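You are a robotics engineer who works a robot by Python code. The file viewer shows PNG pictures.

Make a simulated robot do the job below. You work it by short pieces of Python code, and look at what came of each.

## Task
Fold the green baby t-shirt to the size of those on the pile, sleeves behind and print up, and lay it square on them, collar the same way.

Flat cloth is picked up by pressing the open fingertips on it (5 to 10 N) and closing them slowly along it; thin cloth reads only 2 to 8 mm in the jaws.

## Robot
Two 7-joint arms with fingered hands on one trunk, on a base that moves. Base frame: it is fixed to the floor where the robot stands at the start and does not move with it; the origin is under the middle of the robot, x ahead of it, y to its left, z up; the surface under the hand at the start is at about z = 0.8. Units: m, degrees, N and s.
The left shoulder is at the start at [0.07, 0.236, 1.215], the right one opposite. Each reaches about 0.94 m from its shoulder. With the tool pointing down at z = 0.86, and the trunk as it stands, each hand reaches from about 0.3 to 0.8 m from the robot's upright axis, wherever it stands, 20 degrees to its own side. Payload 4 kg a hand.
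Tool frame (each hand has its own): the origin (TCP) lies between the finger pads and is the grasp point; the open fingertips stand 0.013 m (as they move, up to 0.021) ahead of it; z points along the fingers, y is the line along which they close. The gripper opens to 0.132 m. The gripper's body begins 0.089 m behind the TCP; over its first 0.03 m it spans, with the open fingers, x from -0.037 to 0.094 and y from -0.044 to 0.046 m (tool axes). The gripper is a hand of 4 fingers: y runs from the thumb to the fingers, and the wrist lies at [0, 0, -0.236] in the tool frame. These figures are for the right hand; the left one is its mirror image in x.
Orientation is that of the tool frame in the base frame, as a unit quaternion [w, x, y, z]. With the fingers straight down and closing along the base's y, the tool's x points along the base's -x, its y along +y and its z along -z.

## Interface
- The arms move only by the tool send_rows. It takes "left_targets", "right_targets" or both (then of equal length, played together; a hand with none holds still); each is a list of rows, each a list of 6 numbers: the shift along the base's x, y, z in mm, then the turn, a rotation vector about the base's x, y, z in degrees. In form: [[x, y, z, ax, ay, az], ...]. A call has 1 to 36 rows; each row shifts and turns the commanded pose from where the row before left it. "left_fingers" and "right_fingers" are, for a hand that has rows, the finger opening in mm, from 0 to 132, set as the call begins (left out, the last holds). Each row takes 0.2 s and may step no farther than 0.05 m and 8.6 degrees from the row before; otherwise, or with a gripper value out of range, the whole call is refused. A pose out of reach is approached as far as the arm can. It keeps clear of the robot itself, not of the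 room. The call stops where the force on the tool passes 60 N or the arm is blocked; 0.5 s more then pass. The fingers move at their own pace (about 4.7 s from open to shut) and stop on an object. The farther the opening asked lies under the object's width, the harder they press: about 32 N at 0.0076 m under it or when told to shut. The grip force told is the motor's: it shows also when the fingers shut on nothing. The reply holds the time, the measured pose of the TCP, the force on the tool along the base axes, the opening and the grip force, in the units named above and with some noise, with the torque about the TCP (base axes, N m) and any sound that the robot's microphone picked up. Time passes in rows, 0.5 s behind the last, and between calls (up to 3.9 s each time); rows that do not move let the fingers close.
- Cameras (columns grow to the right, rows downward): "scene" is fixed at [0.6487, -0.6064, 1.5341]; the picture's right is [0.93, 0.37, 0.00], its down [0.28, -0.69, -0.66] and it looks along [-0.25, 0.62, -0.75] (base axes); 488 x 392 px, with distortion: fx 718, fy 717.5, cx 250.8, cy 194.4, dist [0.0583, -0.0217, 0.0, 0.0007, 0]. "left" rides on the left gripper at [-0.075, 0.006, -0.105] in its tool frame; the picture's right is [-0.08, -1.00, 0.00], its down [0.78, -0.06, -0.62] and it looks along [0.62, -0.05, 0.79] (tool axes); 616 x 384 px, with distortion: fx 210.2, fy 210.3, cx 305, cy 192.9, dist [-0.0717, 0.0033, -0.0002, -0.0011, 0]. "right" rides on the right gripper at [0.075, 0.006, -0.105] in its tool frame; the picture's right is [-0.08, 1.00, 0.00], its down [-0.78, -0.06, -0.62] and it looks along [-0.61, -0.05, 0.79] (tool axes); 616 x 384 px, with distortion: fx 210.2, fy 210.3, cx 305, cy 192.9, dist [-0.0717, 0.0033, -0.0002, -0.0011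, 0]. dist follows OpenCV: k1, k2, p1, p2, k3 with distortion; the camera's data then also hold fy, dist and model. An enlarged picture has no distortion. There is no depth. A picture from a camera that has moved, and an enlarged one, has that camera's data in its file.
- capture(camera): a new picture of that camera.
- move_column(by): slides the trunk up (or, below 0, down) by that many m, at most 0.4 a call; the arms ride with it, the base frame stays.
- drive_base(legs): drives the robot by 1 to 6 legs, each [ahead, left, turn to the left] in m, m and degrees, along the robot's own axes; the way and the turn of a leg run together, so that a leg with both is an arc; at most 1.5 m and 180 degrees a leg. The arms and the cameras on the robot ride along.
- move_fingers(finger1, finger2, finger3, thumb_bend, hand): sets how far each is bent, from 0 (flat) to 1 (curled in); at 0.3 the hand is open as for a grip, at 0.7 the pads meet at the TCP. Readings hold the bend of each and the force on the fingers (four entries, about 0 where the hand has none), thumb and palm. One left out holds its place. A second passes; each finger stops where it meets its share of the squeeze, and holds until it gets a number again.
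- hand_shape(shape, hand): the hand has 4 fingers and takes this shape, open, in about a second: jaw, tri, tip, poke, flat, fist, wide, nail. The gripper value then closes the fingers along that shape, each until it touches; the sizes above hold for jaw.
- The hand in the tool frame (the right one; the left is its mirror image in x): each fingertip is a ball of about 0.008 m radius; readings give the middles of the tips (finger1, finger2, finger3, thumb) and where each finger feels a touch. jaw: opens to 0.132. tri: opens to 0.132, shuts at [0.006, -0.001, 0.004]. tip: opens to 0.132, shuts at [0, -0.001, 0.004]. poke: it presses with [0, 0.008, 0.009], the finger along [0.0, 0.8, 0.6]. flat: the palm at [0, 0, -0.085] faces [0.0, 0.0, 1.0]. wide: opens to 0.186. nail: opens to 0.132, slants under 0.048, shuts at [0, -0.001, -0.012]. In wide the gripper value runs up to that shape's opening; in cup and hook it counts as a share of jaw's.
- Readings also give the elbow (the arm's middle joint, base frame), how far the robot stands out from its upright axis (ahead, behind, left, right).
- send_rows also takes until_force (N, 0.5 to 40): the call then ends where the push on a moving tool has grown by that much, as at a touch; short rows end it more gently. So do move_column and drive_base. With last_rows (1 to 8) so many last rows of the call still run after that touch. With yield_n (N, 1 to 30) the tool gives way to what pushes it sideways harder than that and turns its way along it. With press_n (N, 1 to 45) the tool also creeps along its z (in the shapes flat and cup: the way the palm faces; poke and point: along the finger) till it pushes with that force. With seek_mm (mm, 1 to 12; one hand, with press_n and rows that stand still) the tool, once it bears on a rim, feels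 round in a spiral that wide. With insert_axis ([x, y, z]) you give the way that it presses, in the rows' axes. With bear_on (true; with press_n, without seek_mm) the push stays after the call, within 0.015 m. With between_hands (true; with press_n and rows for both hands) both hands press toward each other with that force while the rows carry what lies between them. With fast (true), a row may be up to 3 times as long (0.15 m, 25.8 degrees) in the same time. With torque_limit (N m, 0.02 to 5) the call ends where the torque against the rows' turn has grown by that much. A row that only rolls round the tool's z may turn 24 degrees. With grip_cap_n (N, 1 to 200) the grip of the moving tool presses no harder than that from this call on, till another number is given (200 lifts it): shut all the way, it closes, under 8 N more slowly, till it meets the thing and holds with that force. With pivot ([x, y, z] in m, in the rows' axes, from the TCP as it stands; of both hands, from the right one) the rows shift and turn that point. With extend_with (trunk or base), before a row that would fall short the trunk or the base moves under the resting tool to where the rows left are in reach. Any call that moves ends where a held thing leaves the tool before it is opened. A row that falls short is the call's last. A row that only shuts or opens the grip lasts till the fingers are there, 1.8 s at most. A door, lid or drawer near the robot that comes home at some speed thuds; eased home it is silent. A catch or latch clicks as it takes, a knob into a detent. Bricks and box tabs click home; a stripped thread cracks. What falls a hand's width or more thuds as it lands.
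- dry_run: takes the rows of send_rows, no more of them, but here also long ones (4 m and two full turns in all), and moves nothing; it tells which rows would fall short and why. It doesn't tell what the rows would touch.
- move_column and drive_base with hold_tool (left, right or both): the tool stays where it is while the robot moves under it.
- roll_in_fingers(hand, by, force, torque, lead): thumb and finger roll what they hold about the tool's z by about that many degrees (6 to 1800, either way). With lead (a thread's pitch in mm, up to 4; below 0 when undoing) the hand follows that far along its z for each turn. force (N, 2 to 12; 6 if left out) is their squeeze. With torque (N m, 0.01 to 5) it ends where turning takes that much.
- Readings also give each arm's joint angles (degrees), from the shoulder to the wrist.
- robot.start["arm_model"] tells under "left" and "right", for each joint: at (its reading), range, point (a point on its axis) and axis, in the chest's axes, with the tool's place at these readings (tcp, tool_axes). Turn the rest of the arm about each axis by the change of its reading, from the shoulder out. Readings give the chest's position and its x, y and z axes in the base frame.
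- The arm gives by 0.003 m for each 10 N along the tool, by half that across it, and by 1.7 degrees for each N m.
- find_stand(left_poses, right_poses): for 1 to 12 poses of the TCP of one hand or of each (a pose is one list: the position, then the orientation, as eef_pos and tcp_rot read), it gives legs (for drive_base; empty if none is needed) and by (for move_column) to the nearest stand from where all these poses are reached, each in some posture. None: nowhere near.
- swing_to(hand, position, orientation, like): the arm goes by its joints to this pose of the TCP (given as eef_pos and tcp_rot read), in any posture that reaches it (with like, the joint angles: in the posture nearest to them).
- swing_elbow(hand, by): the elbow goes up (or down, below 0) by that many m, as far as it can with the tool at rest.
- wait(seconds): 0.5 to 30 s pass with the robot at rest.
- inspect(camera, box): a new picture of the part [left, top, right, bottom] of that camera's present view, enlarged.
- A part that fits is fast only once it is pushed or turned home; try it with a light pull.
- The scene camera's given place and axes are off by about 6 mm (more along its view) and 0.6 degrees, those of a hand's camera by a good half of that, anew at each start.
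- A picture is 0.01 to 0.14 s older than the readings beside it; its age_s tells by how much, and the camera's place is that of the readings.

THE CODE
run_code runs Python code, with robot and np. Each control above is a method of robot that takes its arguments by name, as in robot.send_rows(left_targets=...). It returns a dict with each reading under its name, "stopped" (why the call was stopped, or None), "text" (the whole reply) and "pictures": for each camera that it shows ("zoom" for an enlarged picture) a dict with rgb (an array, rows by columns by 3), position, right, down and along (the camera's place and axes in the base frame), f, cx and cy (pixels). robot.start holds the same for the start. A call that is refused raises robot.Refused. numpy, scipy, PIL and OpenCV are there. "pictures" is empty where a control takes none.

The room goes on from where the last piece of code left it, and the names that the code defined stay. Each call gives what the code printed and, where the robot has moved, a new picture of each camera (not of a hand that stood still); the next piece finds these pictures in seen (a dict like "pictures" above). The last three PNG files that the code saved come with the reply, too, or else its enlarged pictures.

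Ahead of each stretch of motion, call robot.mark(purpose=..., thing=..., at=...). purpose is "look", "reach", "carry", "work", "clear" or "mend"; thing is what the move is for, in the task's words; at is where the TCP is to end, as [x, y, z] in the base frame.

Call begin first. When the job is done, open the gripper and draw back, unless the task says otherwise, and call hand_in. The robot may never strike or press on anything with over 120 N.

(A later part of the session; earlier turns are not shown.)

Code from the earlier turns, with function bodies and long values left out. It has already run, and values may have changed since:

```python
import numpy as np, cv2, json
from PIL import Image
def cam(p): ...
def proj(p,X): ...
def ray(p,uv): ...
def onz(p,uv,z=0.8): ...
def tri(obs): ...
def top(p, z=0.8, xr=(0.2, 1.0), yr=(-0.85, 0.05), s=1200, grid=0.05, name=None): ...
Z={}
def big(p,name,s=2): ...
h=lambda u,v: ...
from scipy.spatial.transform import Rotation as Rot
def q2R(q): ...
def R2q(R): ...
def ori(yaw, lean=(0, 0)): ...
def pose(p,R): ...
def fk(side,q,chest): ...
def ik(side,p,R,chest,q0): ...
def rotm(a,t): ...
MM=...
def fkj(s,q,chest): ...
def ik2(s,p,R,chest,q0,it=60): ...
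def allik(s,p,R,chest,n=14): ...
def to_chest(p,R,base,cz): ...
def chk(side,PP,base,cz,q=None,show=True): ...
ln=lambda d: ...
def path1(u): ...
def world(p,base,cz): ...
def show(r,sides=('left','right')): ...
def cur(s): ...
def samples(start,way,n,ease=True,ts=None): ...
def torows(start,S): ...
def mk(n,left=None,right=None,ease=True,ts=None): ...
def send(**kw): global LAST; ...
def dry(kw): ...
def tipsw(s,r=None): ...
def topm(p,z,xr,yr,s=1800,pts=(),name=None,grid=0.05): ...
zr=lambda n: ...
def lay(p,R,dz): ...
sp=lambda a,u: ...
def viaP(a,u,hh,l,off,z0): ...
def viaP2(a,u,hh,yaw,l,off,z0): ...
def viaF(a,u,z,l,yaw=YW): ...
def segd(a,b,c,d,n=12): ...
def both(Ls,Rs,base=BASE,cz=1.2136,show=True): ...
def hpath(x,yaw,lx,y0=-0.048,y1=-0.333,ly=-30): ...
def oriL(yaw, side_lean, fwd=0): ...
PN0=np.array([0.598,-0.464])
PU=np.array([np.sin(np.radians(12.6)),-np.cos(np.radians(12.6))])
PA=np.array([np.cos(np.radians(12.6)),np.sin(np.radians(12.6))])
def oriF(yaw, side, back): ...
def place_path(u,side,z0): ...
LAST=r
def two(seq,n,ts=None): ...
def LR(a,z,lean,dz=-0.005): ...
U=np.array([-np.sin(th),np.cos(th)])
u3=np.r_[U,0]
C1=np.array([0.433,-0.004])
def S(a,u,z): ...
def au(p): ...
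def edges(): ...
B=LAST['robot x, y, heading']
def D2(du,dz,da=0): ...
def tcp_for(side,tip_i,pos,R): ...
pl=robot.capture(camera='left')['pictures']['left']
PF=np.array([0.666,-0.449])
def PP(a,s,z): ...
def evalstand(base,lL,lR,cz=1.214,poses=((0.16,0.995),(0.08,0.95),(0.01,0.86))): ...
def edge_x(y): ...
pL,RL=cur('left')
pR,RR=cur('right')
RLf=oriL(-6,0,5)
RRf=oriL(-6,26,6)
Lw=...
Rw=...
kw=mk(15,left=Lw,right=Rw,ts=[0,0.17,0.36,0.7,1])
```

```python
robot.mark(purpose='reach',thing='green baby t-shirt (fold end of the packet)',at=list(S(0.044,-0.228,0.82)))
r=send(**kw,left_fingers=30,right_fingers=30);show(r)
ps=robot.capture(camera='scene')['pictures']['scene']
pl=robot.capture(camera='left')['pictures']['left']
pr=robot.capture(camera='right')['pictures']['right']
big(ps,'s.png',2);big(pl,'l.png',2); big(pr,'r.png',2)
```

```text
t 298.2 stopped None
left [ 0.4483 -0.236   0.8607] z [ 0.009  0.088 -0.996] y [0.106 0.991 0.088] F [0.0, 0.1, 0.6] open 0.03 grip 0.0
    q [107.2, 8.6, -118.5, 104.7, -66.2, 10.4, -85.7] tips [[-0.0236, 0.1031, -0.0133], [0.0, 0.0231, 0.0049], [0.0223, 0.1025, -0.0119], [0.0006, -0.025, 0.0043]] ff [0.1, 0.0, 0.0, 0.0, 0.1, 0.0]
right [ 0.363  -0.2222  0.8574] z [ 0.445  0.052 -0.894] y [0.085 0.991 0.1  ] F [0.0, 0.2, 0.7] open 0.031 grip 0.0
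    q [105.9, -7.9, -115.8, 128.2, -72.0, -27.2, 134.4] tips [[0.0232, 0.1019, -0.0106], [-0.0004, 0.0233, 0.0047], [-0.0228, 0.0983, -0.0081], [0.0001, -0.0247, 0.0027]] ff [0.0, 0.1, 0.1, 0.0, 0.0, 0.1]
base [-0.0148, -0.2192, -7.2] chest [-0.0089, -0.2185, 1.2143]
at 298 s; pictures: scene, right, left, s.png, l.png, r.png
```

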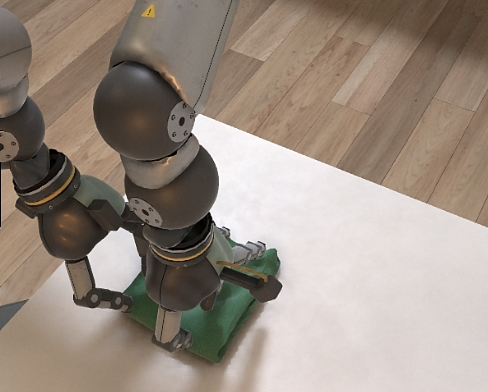

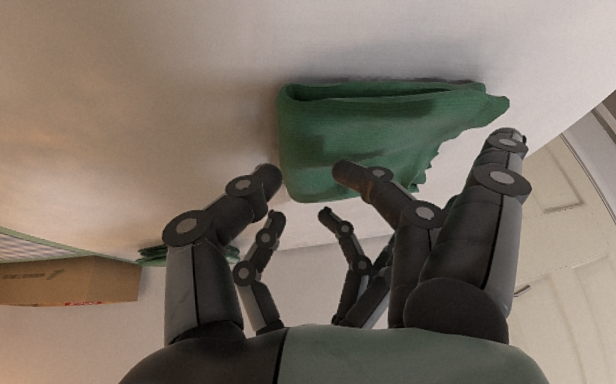

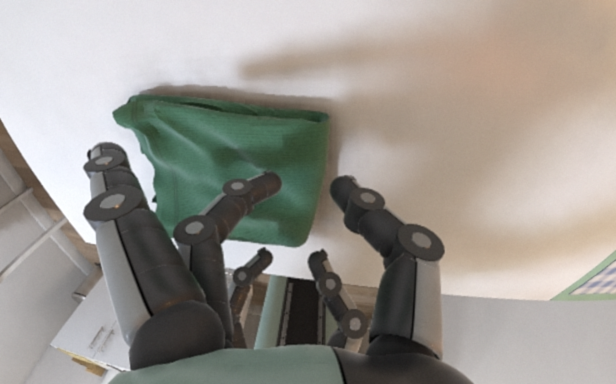

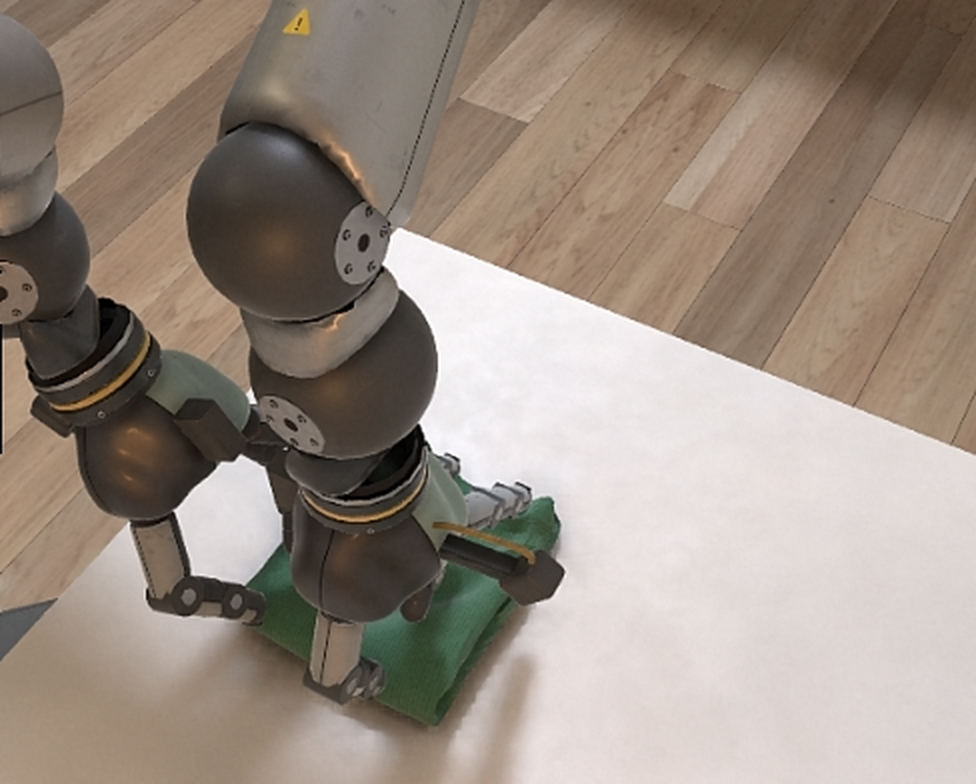

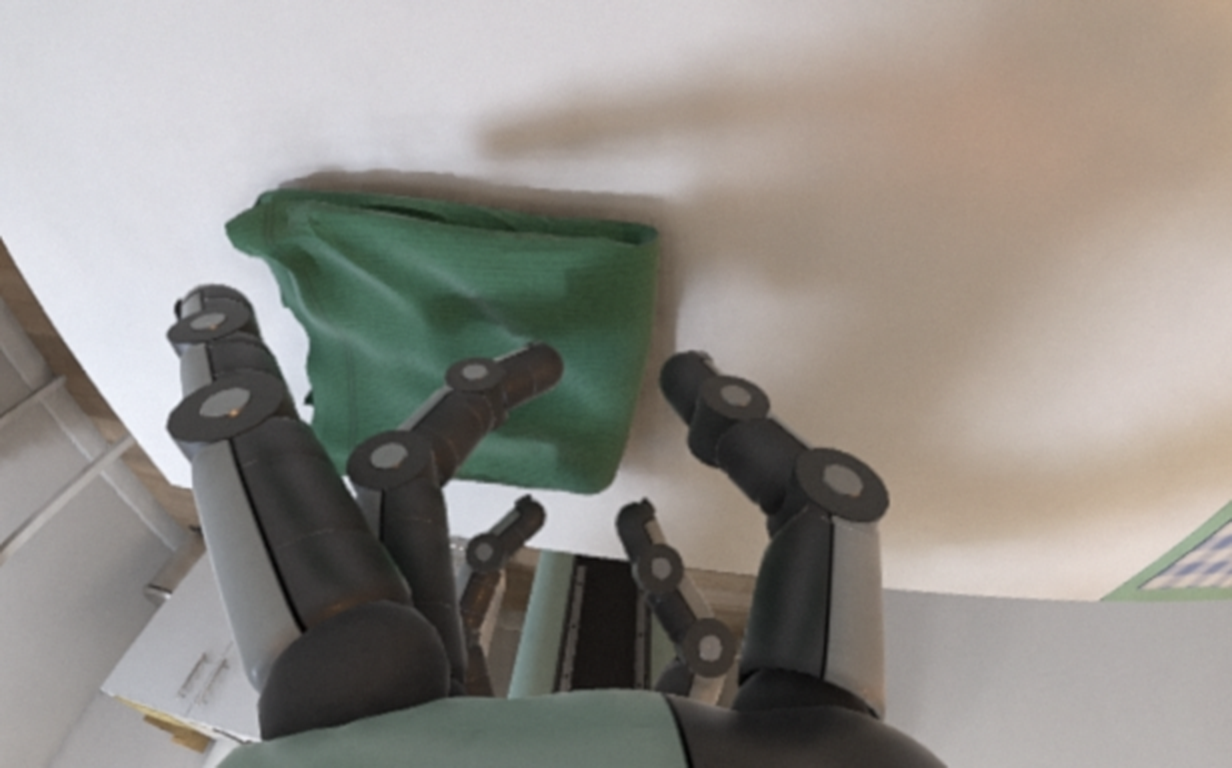

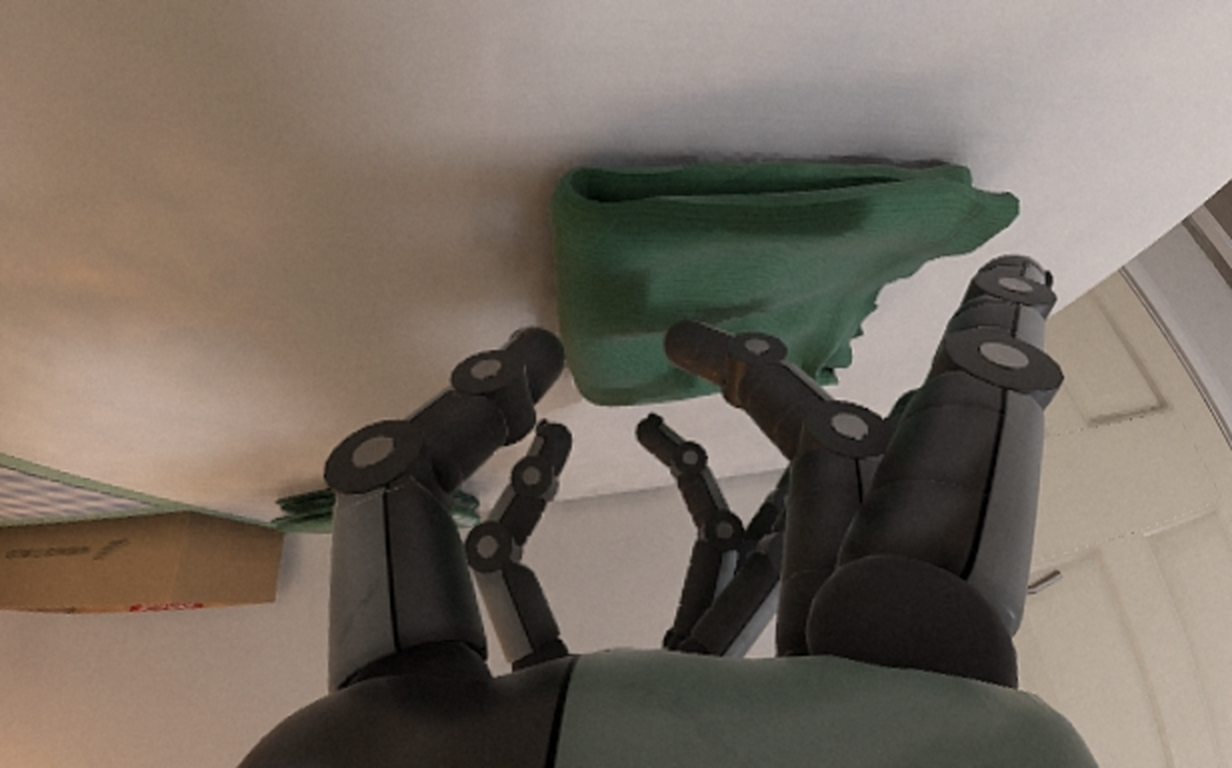

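```python
print('L fold',au(onz(pl,[h(659,235),h(650,330),h(632,410),h(612,480)],0.815)))
print('R fold',au(onz(pr,[h(552,200),h(555,280),h(562,340),h(580,392)],0.81)))
print('L hem',au(onz(pl,[h(225,228),h(280,290),h(310,345),h(312,420)],0.828)))
print('R hem',au(onz(pr,[h(1019,205),h(920,268),h(880,295),h(845,365)],0.825)),'shoulder',au(onz(pr,[h(970,172)],0.81)))
# column
o=Z['colL1']
for nm,a,b in [('left edge',(652,600),(527,610)),('rail',(690,600),(570,610))]:
    t1,v1=ray(o,[h(*a)]);t2,v2=ray(pl,[h(*b)])
    M=np.array([v1[0,:2],-v2[0,:2]]).T;s=np.linalg.solve(M,(t2-t1)[:2]);P=t1+v1[0]*s[0]
    Hh=Rot.from_euler('z',B[2],degrees=True).inv().apply(np.r_[P[:2]-np.array(B[:2]),0])
    print(nm,P.round(3),Hh.round(3))
print('table edge',onz(pl,[h(540,550),h(700,568),h(880,587)],0.80).round(3))
z1=robot.inspect(camera='left',box=[230,250,400,360])['pictures']['zoom'];Image.fromarray(z1['rgb']).save('a.png')
a_=topm(pl,0.82,(0.30,0.52),(-0.30,-0.04),s=2000)
b_=topm(pr,0.815,(0.30,0.52),(-0.30,-0.04),s=2000)
Image.fromarray(np.hstack([a_,b_])).save('c.png')
```

```text
L fold [[ 0.073 -0.239]
 [ 0.035 -0.241]
 [-0.009 -0.24 ]
 [-0.061 -0.235]]
R fold [[-0.067 -0.237]
 [-0.031 -0.241]
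 [ 0.011 -0.244]
 [ 0.069 -0.241]]
L hem [[ 0.064 -0.08 ]
 [ 0.04  -0.094]
 [ 0.015 -0.098]
 [-0.032 -0.082]]
R hem [[-0.061 -0.08 ]
 [-0.031 -0.099]
 [-0.016 -0.108]
 [ 0.049 -0.092]] shoulder [[-0.063 -0.092]]
left edge [-0.086 -0.086  0.772] [-0.087  0.123  0.   ]
rail [-0.121 -0.142  0.757] [-0.115  0.063  0.   ]
table edge [[ 0.241 -0.172  0.8  ]
 [ 0.229 -0.291  0.8  ]
 [ 0.211 -0.43   0.8  ]]
at 298 s; pictures: a.png, c.png
```

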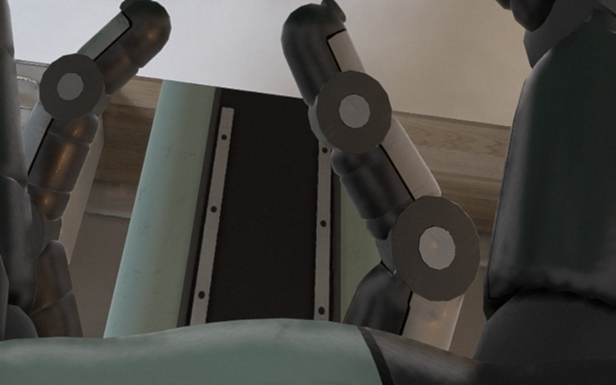

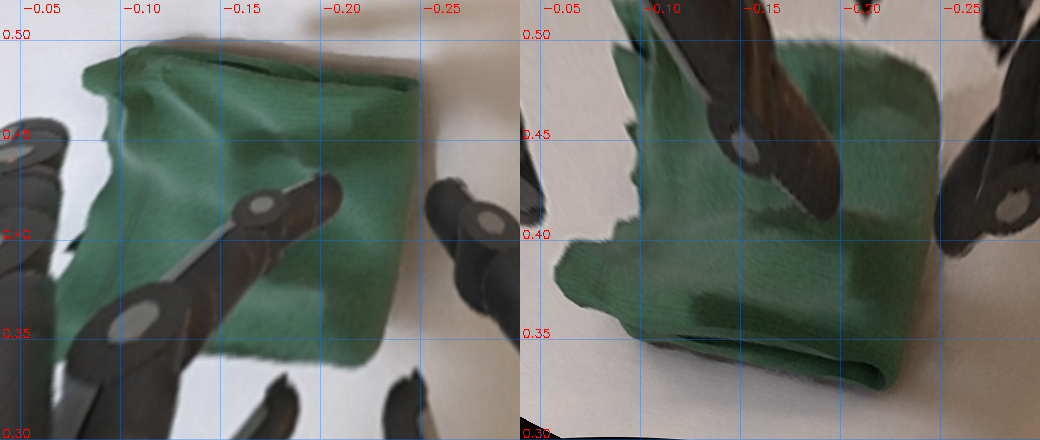

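```python
RLf=oriL(-7.2,0,5);RRf=oriL(-7.2,26,6)
r=send(**mk(5,left=[(S(0.046,-0.232,0.826),RLf)],right=[(S(-0.043,-0.231,0.821),RRf)]))
r=send(left_targets=zr(6),right_targets=zr(6),press_n=7,insert_axis=[0,0,-1]);show(r)
print(tipsw('left').round(3),tipsw('right').round(3))
z1=robot.inspect(camera='right',box=[220,80,440,250])['pictures']['zoom']
z2=robot.inspect(camera='left',box=[180,90,400,260])['pictures']['zoom']
Image.fromarray(z1['rgb']).save('a.png');Image.fromarray(z2['rgb']).save('b.png')
```

```text
t 302.0 stopped None
left [ 0.4494 -0.24    0.8205] z [ 0.013  0.085 -0.996] y [0.121 0.989 0.086] F [-0.1, 0.7, 3.1] open 0.0305 grip 0.2
    q [102.8, 6.7, -121.0, 101.5, -63.9, 6.9, -87.4] tips [[-0.0236, 0.1031, -0.0133], [0.0, 0.0231, 0.0049], [0.0223, 0.1025, -0.0119], [0.0006, -0.025, 0.0043]] ff [0.0, 0.0, 0.0, 0.0, 0.1, 0.1]
right [ 0.3618 -0.2282  0.8159] z [ 0.446  0.05  -0.894] y [0.093 0.99  0.102] F [0.2, 0.0, 2.9] open 0.0312 grip 0.1
    q [101.2, -9.3, -121.7, 125.3, -69.2, -32.9, 133.3] tips [[0.0232, 0.1019, -0.0106], [-0.0004, 0.0233, 0.0047], [-0.0228, 0.0983, -0.0081], [0.0001, -0.0247, 0.0027]] ff [0.0, 0.0, 0.1, 0.1, 0.0, 0.1]
base [-0.0148, -0.2192, -7.2] chest [-0.0093, -0.2185, 1.2139]
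[[ 0.485 -0.142  0.843]
 [ 0.452 -0.217  0.818]
 [ 0.44  -0.137  0.841]
 [ 0.446 -0.264  0.814]] [[ 0.346 -0.125  0.826]
 [ 0.366 -0.205  0.814]
 [ 0.388 -0.134  0.843]
 [ 0.361 -0.253  0.811]]
at 303 s; pictures: scene, right, left, a.png, b.png
```

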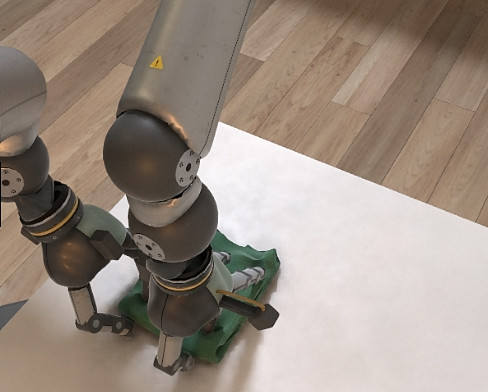

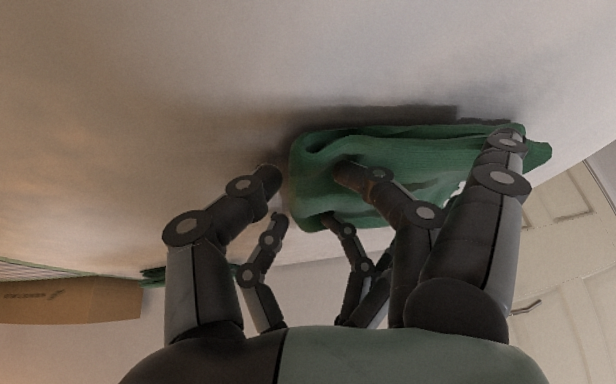

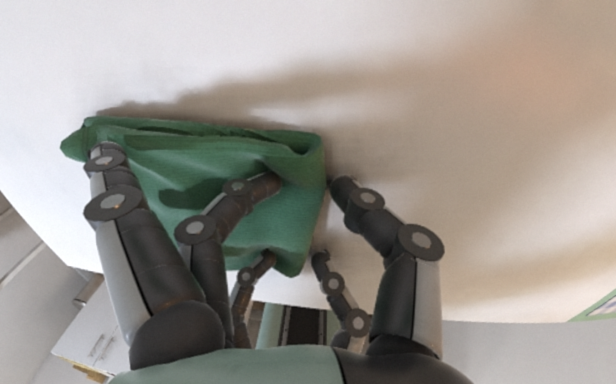

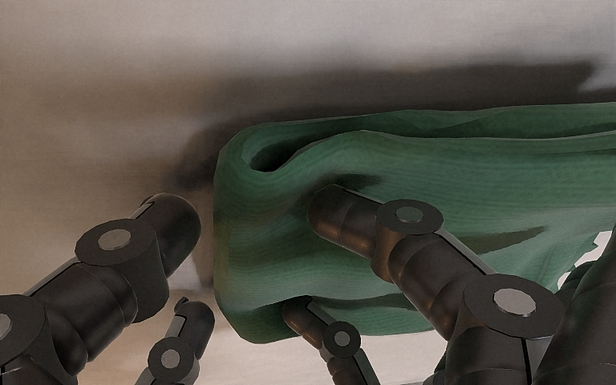

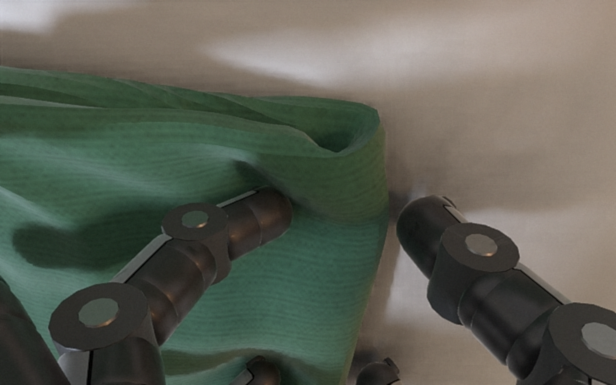

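```python
rot=list(np.degrees((oriL(-7.2,0,8)*oriL(-7.2,0,5).inv()).as_rotvec())/4)
rows=[[0,0,0]+rot]*4
r=send(left_targets=rows,right_targets=rows,press_n=7,insert_axis=[0,0,-1]);show(r)
print(tipsw('left').round(3),tipsw('right').round(3))
robot.mark(purpose='work',thing='green baby t-shirt (pinch the fold)',at=list(S(0.046,-0.218,0.818)))
rl=[list(np.r_[u3*14/5,0,0,0])]*5+zr(3)
r=send(left_targets=rl,right_targets=rl,left_fingers=0,right_fingers=0,press_n=7,insert_axis=[0,0,-1],grip_cap_n=20);show(r)
z1=robot.inspect(camera='right',box=[220,80,440,250])['pictures']['zoom']
z2=robot.inspect(camera='left',box=[180,90,400,260])['pictures']['zoom']
Image.fromarray(z1['rgb']).save('a.png');Image.fromarray(z2['rgb']).save('b.png')
```

```text
t 305.5 stopped None
left [ 0.4491 -0.2398  0.8188] z [ 0.02   0.137 -0.99 ] y [0.121 0.983 0.138] F [0.7, 0.3, 4.7] open 0.03 grip 0.1
    q [102.7, 4.0, -121.5, 99.6, -65.9, 7.8, -86.8] tips [[-0.0236, 0.1031, -0.0133], [0.0, 0.0231, 0.0049], [0.0223, 0.1025, -0.0119], [0.0006, -0.025, 0.0043]] ff [0.0, 0.1, 0.0, 0.0, 0.1, 0.0]
right [ 0.3612 -0.2292  0.8153] z [ 0.455  0.088 -0.886] y [0.098 0.984 0.148] F [-1.4, -1.7, 9.7] open 0.0307 grip 0.0
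    q [100.6, -7.6, -122.4, 126.6, -67.6, -36.2, 133.2] tips [[0.0232, 0.1019, -0.0106], [-0.0004, 0.0233, 0.0047], [-0.0228, 0.0983, -0.0081], [0.0001, -0.0247, 0.0027]] ff [0.0, 0.1, 0.0, 0.1, 7.9, 0.1]
base [-0.0148, -0.2193, -7.2] chest [-0.0102, -0.2186, 1.214]
[[ 0.485 -0.143  0.846]
 [ 0.452 -0.216  0.817]
 [ 0.439 -0.138  0.845]
 [ 0.446 -0.264  0.811]] [[ 0.346 -0.126  0.83 ]
 [ 0.366 -0.206  0.815]
 [ 0.387 -0.137  0.847]
 [ 0.36  -0.253  0.809]]
t 307.8 stopped None
left [ 0.451  -0.2271  0.8191] z [ 0.02   0.135 -0.991] y [0.121 0.983 0.136] F [-0.4, -0.8, 5.2] open 0.005 grip 19.8
    q [103.0, 6.0, -121.9, 101.2, -65.6, 7.2, -87.4] tips [[-0.0231, 0.0924, -0.004], [-0.0004, 0.0095, 0.0034], [0.023, 0.0926, -0.0037], [0.0, -0.012, 0.0041]] ff [0.0, 0.0, 0.1, 0.0, 0.0, 0.0]
right [ 0.3639 -0.2143  0.8152] z [ 0.456  0.095 -0.885] y [0.098 0.983 0.156] F [-0.3, -0.3, 7.6] open 0.0043 grip 20.2
    q [100.1, -8.8, -121.4, 124.5, -67.6, -35.4, 132.8] tips [[0.0235, 0.0935, -0.0037], [-0.0003, 0.0102, 0.0053], [-0.0233, 0.0933, -0.0049], [0.0004, -0.0108, 0.0043]] ff [0.1, 0.0, 0.1, 0.0, 0.0, 0.0]
base [-0.0148, -0.2192, -7.2] chest [-0.0101, -0.2186, 1.2138]
at 309 s; pictures: scene, right, left, a.png, b.png
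```

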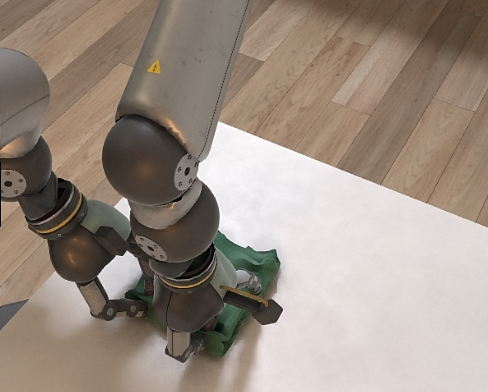

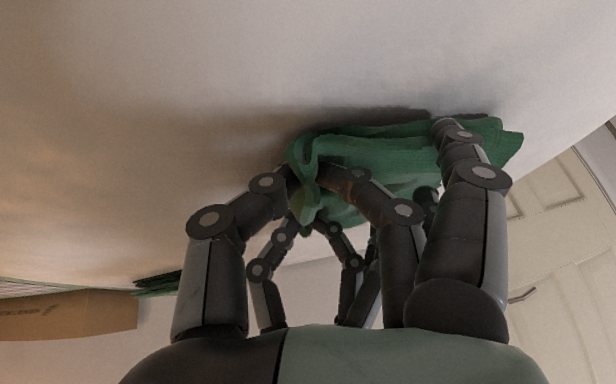

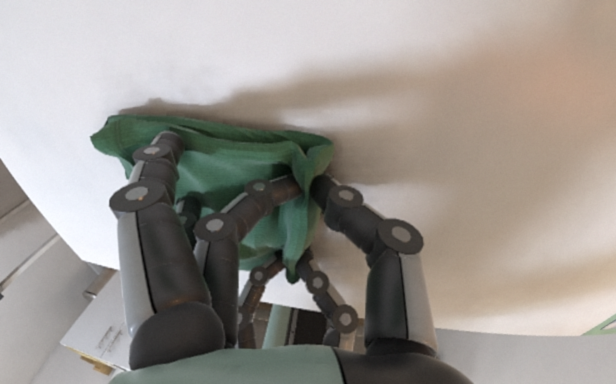

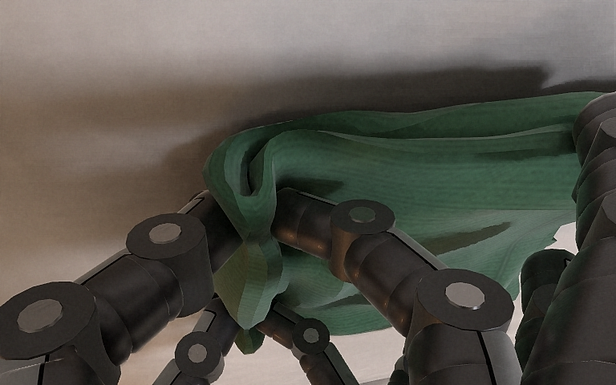

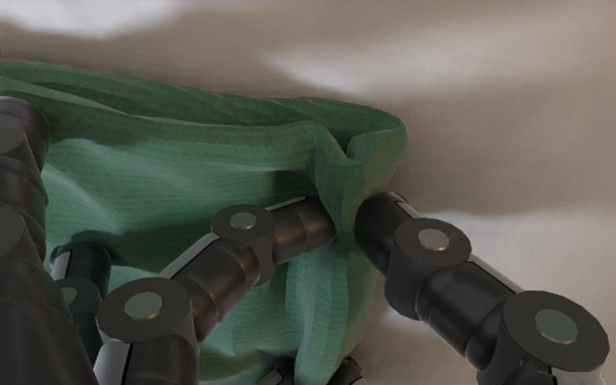

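```python
for d in (0.17,0.14):
  for lL,lR in ((0,26),(5,31)):
    best=[]
    for y in (-0.48,-0.52,-0.56,-0.6):
        for hd in (-17,-12,-7):
            b=[edge_x(y)-d/0.992,y,hd];e=evalstand(b,lL,lR,poses=((0.18,0.995),(0.08,0.95),(0.0,0.85)))
            best.append((max(e[0],e[2])-min(e[1],e[3]),np.round(b,3),np.round(e,0)))
    best.sort(key=lambda t:t[0]);print(d,lL,lR)
    for b in best[:4]: print('   ',b[1],b[2])
pL,RL=cur('left');pR,RR=cur('right');print(au(pL),au(pR))
W=[D2(0.006,0.035),D2(0.028,0.085),D2(0.07,0.13),D2(0.115,0.155),D2(0.115,0.185,0.02)]
both([w[0] for w in W],[w[1] for w in W],base=B)
```

```text
0.17 0 26
    [  0.024  -0.56  -17.   ] [ 0.  6.  0.  0. 39. 56.]
    [  0.019  -0.6   -12.   ] [ 1.  0.  0.  0. 33. 50.]
    [  0.029  -0.52  -17.   ] [ 2.  0.  0.  5. 32. 69.]
    [  0.024  -0.56  -12.   ] [ 7.  0.  0.  4. 31. 66.]
0.17 5 31
    [  0.029  -0.52  -17.   ] [ 0. 11.  0.  7. 41. 74.]
    [  0.024  -0.56  -12.   ] [ 0.  8.  0.  6. 36. 72.]
    [  0.024  -0.56  -17.   ] [ 0. 14.  0.  2. 50. 64.]
    [  0.019  -0.6   -12.   ] [ 0. 12.  0.  1. 44. 60.]
0.14 0 26
    [  0.064  -0.48  -17.   ] [ 0.  7.  0. 11. 39. 85.]
    [  0.059  -0.52  -17.   ] [ 0. 12.  0.  6. 49. 77.]
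    [  0.054  -0.56  -12.   ] [ 0. 10.  0.  6. 44. 74.]
    [ 0.049 -0.6   -7.   ] [ 0.  6.  0.  5. 39. 70.]
0.14 5 31
    [  0.064  -0.48  -17.   ] [ 0. 14.  0. 13. 48. 89.]
    [  0.059  -0.52  -12.   ] [ 0. 14.  0. 12. 46. 87.]
    [ 0.054 -0.56  -7.   ] [ 0. 12.  0. 11. 42. 84.]
    [  0.059  -0.52  -17.   ] [ 0. 16.  0.  8. 57. 82.]
[ 0.046 -0.219] [-0.042 -0.217]
  L [ 109.    7. -123.  104.  -64.   12.  -86.] 0.0 20  R [ 106.   -9. -118.  126.  -67.  -30.  135.] 0.0 14 dist [0.142 0.142 0.135]
  L [ 117.   11. -123.  109.  -64.   17.  -87.] 0.0 20  R [ 115.  -11. -112.  127.  -67.  -20.  136.] 0.0 12 dist [0.153 0.153 0.135]
  L [ 125.   17. -125.  114.  -64.   21.  -90.] 0.0 20  R [ 121.  -13. -106.  122.  -67.  -11.  136.] 0.0 10 dist [0.165 0.165 0.135]
  L [ 130.   24. -128.  118.  -65.   23.  -95.] 0.0 19  R [ 124.  -18. -102.  114.  -67.   -5.  133.] 0.0 5 dist [0.174 0.174 0.135]
  L [ 133.   22. -129.  113.  -66.   28.  -98.] 0.0 18  R [ 127.  -15. -101.  112.  -66.   -1.  129.] 0.0 8 dist [0.175 0.179 0.135]
at 309 s; pictures: none, as the robot has not moved
```

```python
RL2=oriL(-7.2,1,3);RR2=oriL(-7.2,27,4)
Lw=[w[0] for w in W];Rw=[w[1] for w in W]
Lw[-1]=(Lw[-1][0]+[0,0,0.005],RL2);Rw[-1]=(Rw[-1][0]+[0,0,0.005],RR2)
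kw=mk(16,left=Lw,right=Rw);dry(kw)
robot.mark(purpose='carry',thing='green baby t-shirt (folded) to the pile',at=list(PP(0.042,0.02,0.85)))
r=send(**kw);show(r)
ps=robot.capture(camera='scene')['pictures']['scene']
pl=robot.capture(camera='left')['pictures']['left']
pr=robot.capture(camera='right')['pictures']['right']
big(ps,'s.png',2);big(pl,'l.png',2); big(pr,'r.png',2)
```

```text
every row is in reach
left fingertips at the last pose, as now bent (base frame): [[0.518, -0.04, 1.009], [0.487, -0.105, 1.004], [0.472, -0.034, 1.007], [0.484, -0.125, 1.003]]
right fingertips at the last pose, as now bent (base frame): [[0.388, -0.022, 0.994], [0.401, -0.093, 0.999], [0.429, -0.028, 1.015], [0.399, -0.113, 0.999]]
t 313.4 stopped None
left [ 0.4856 -0.1146  1.007 ] z [ 0.021  0.053 -0.998] y [0.123 0.991 0.055] F [-0.9, 0.3, 0.4] open 0.005 grip 19.7
    q [128.4, 29.5, -120.4, 114.4, -70.9, 24.3, -100.4] tips [[-0.0231, 0.0779, 0.003], [-0.0004, 0.0095, 0.0034], [0.0234, 0.0782, 0.0043], [0.0, -0.012, 0.0041]] ff [0.0, 0.1, 0.0, 0.0, 0.0, 0.0]
right [ 0.3984 -0.103   1.0032] z [ 0.456  0.008 -0.89 ] y [0.111 0.992 0.066] F [0.8, -0.1, 0.3] open 0.0041 grip 20.0
    q [126.6, -17.8, -99.2, 108.5, -72.8, 2.5, 127.5] tips [[0.0221, 0.0784, 0.0035], [-0.0003, 0.0102, 0.0053], [-0.0219, 0.0782, 0.0038], [-0.0006, -0.0115, 0.0034]] ff [0.0, 0.1, 0.0, 0.1, 0.0, 0.0]
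base [-0.0148, -0.2192, -7.2] chest [-0.0092, -0.2172, 1.2136]
at 315 s; pictures: scene, right, left, s.png, l.png, r.png
```

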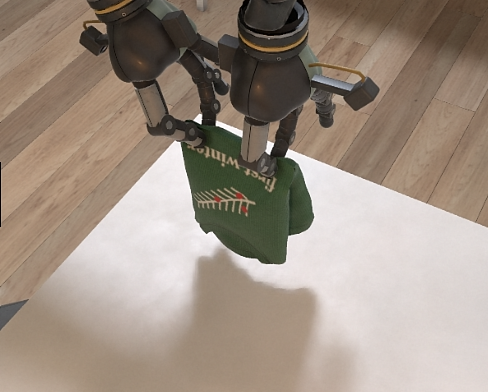

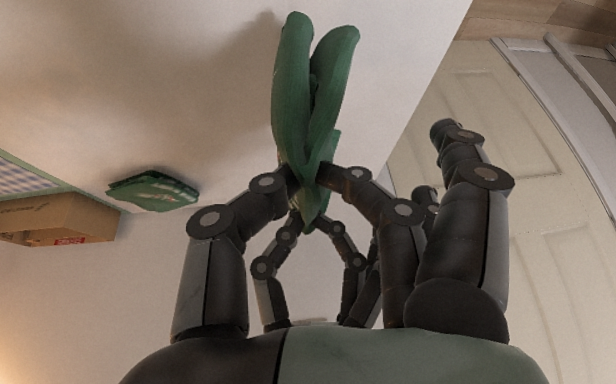

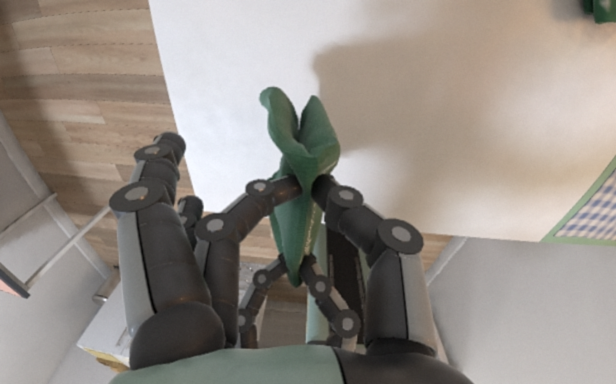

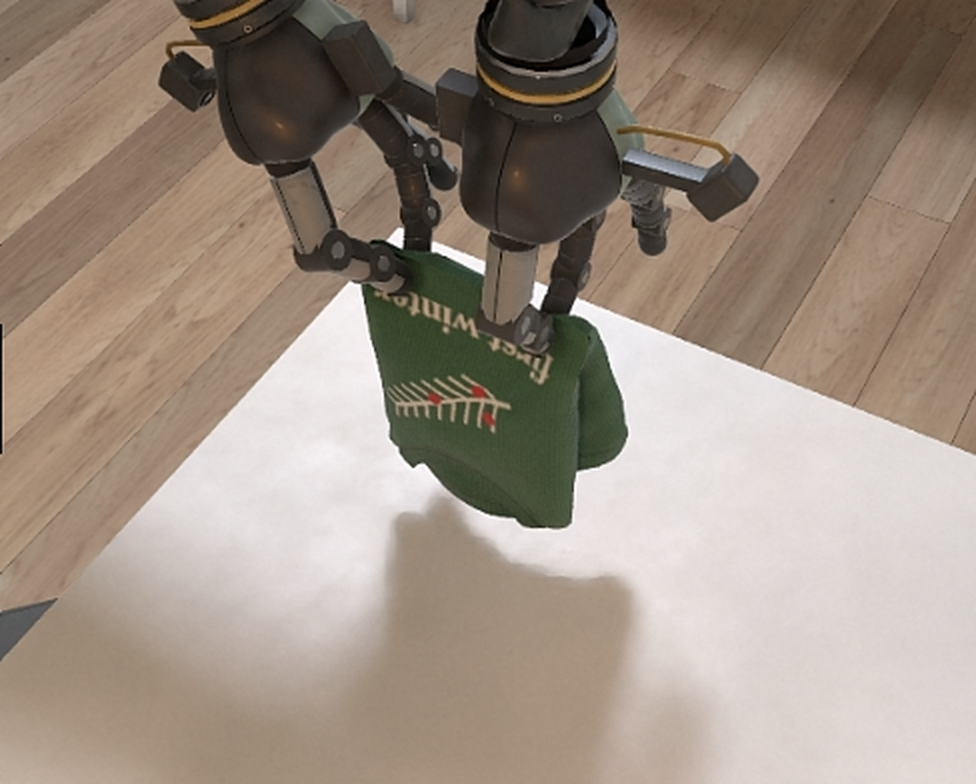

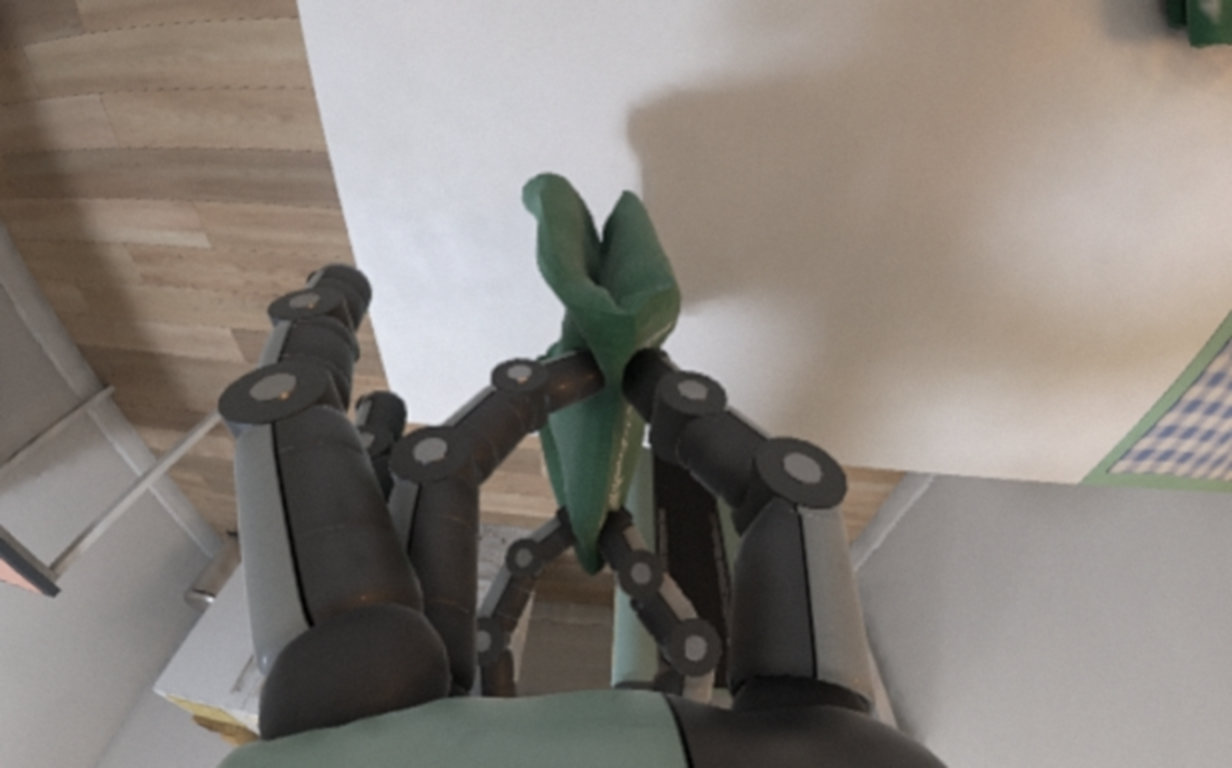

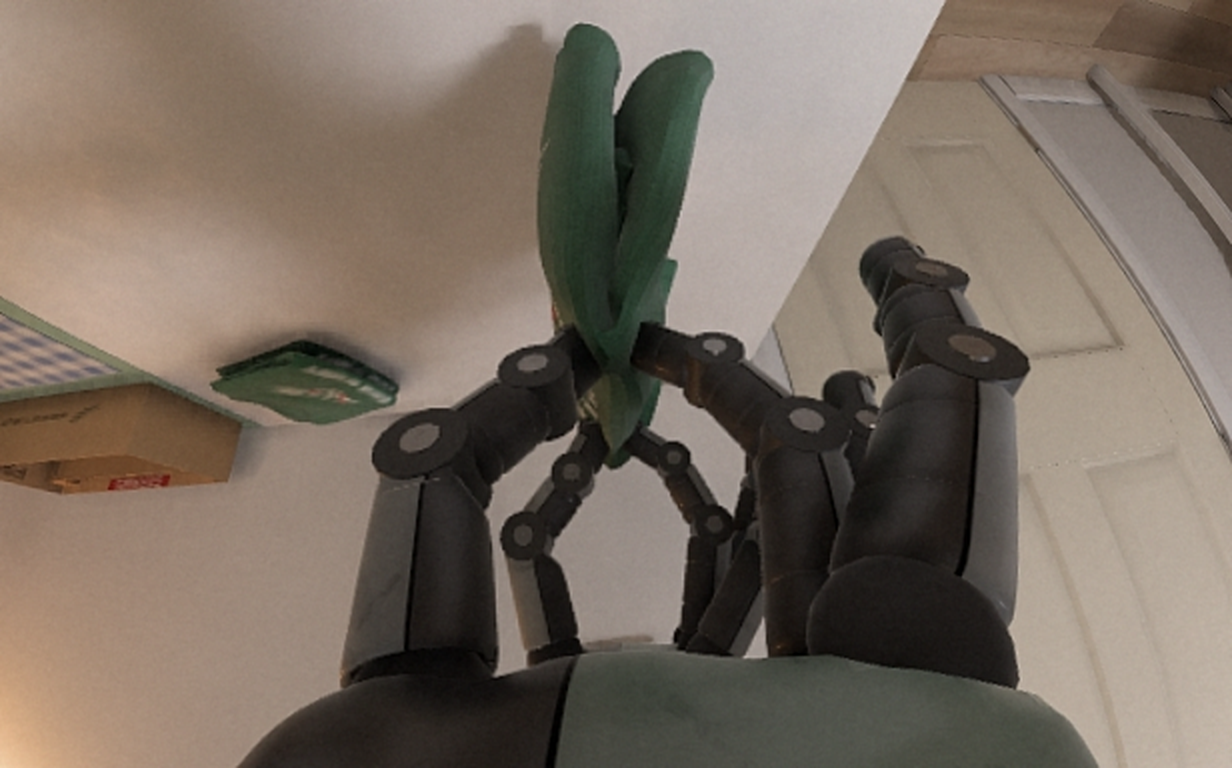

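```python
zs=robot.inspect(camera='scene',box=[170,130,330,280])['pictures']['zoom']
zp=robot.inspect(camera='right',box=[95,155,215,225])['pictures']['zoom']
big(zs,'a.png',2);big(zp,'b.png',2)
def T(o): X,e=tri(o);return au(X),X[2].round(3),e
print('far shoulder',T([(ps,[h(571,523)]),(pl,[h(628,190)])]))
print('far hem',T([(ps,[h(627,437)]),(pl,[h(535,178)])]))
print('near shoulder',T([(ps,[h(392,440)]),(pr,[h(585,25)])]))
print('pinches',au(cur('left')[0]),au(cur('right')[0]))
print('near hem if z=.86',au(onz(pr,[h(700,52)],0.86)))
```

```text
far shoulder (array([ 0.081, -0.104]), np.float64(0.836), [0.0032, 0.0032])
far hem (array([ 0.09 , -0.053]), np.float64(0.87), [0.0023, 0.0023])
near shoulder (array([-0.047, -0.1  ]), np.float64(0.841), [0.0043, 0.0043])
pinches [ 0.066 -0.103] [-0.022 -0.103]
near hem if z=.86 [[-0.037 -0.048]]
at 315 s; pictures: a.png, b.png
```

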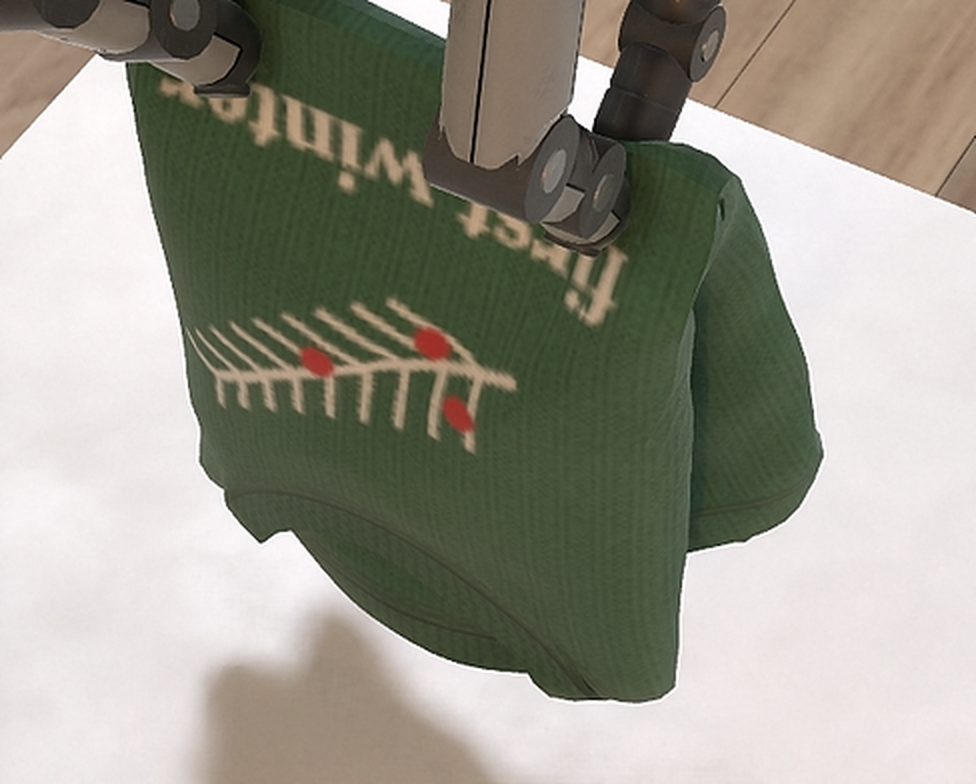

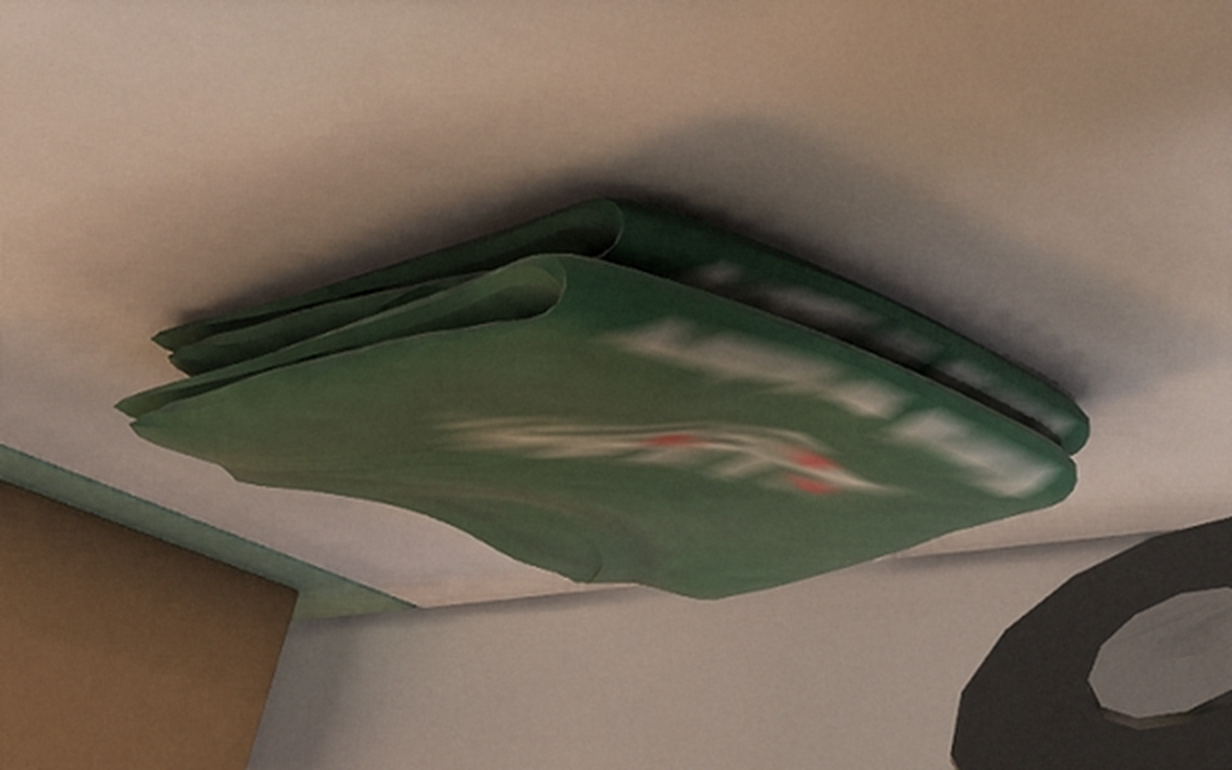

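```python
def onplane(p,uvs,u0):
    t,v=ray(p,uvs);s=(u0-(t[:2]-C1)@U)/(v[:,:2]@U);P=t+v*s[:,None];return np.c_[au(P),P[:,2].round(3)]
off=None
print('apex',onplane(zs,[h(300,3),h(440,45),h(690,147)],-0.103))
print('baseline',onplane(zs,[h(250,112),h(350,145),h(520,215),h(620,250)],-0.112))
print('dots',onplane(zs,[h(317,362),h(432,344),h(458,414)],-0.122))
print('neck front',onplane(zs,[h(380,530)],-0.115),'tips',onplane(zs,[h(262,542),h(550,699)],-0.10),'sh',onplane(zs,[h(202,462),h(674,690)],-0.103))
# thumb tips as seen, for the camera offset
print('thumbs',au(tipsw('left')[3]),tipsw('left')[3][2],au(tipsw('right')[3]),tipsw('right')[3][2])
print(list(Z.keys()))
p0=robot.start['pictures']['scene'];big(p0,'a.png',2)
```

```text
apex [[-0.015 -0.103  1.008]
 [ 0.018 -0.103  1.012]
 [ 0.074 -0.103  1.01 ]]
baseline [[-0.023 -0.112  0.981]
 [ 0.001 -0.112  0.983]
 [ 0.041 -0.112  0.983]
 [ 0.064 -0.112  0.984]]
dots [[-0.003 -0.122  0.923]
 [ 0.026 -0.122  0.945]
 [ 0.032 -0.122  0.925]]
neck front [[ 0.007 -0.115  0.863]] tips [[-0.036 -0.1    0.816]
 [ 0.044 -0.1    0.804]] sh [[-0.05  -0.103  0.841]
 [ 0.078 -0.103  0.834]]
thumbs [ 0.066 -0.115] 1.0022469756899959 [-0.02  -0.114] 0.9996881684554154
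['pile', 'pileL', 'sceneS', 'pile2', 'shirtR', 'shirtL', 'pile3', 'pileL2', 'r', 'l', 's', 'r2', 'l2', 'pileL3', 's2', 'pileL4', 'pileR4', 'colL1']
at 315 s; pictures: a.png
```

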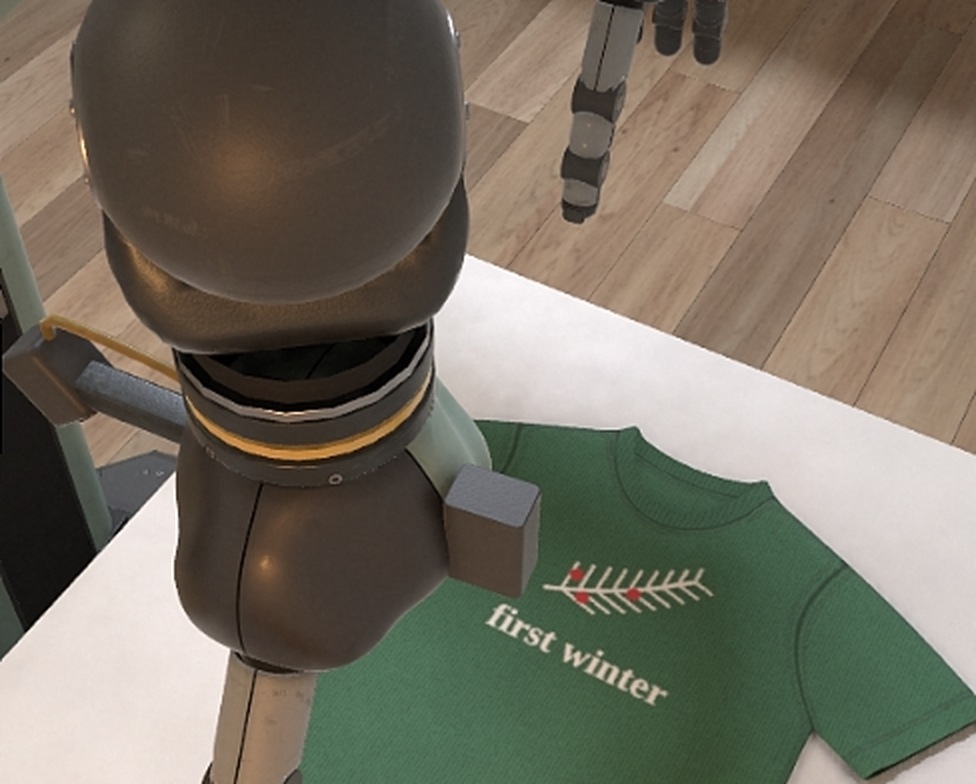

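```python
Q=onz(p0,[h(637,427),h(766,481),h(487,622),h(660,706),h(577,575),h(582,597),h(633,595),h(680,525)],0.803)[:,:2]
e=(Q[1]-Q[0]);print(np.linalg.norm(e));e/=np.linalg.norm(e);n=np.array([e[1],-e[0]]);o=(Q[0]+Q[1])/2
print(np.c_[(Q-o)@e,(Q-o)@n].round(3))
for k in ('pileL4','pileR4','pile3','pileL3'):
    print(k,Z[k]['position'])
ims=[topm(Z[k],0.829,(0.56,0.80),(-0.66,-0.40),s=1800) for k in ('pileL4','pileR4','pile3','pileL3')]
Image.fromarray(np.vstack([np.hstack(ims[:2]),np.hstack(ims[2:])])).save('a.png')
```

```text
0.09180128804423303
[[-0.046  0.   ]
 [ 0.046  0.   ]
 [-0.057  0.18 ]
 [ 0.056  0.18 ]
 [-0.026  0.124]
 [-0.016  0.137]
 [ 0.01   0.12 ]
 [ 0.013  0.059]]
pileL4 [ 0.6064 -0.2958  1.2568]
pileR4 [ 0.3337 -0.404   1.2096]
pile3 [ 0.5606 -0.4232  1.1237]
pileL3 [ 0.6265 -0.0471  1.0347]
at 315 s; pictures: a.png
```

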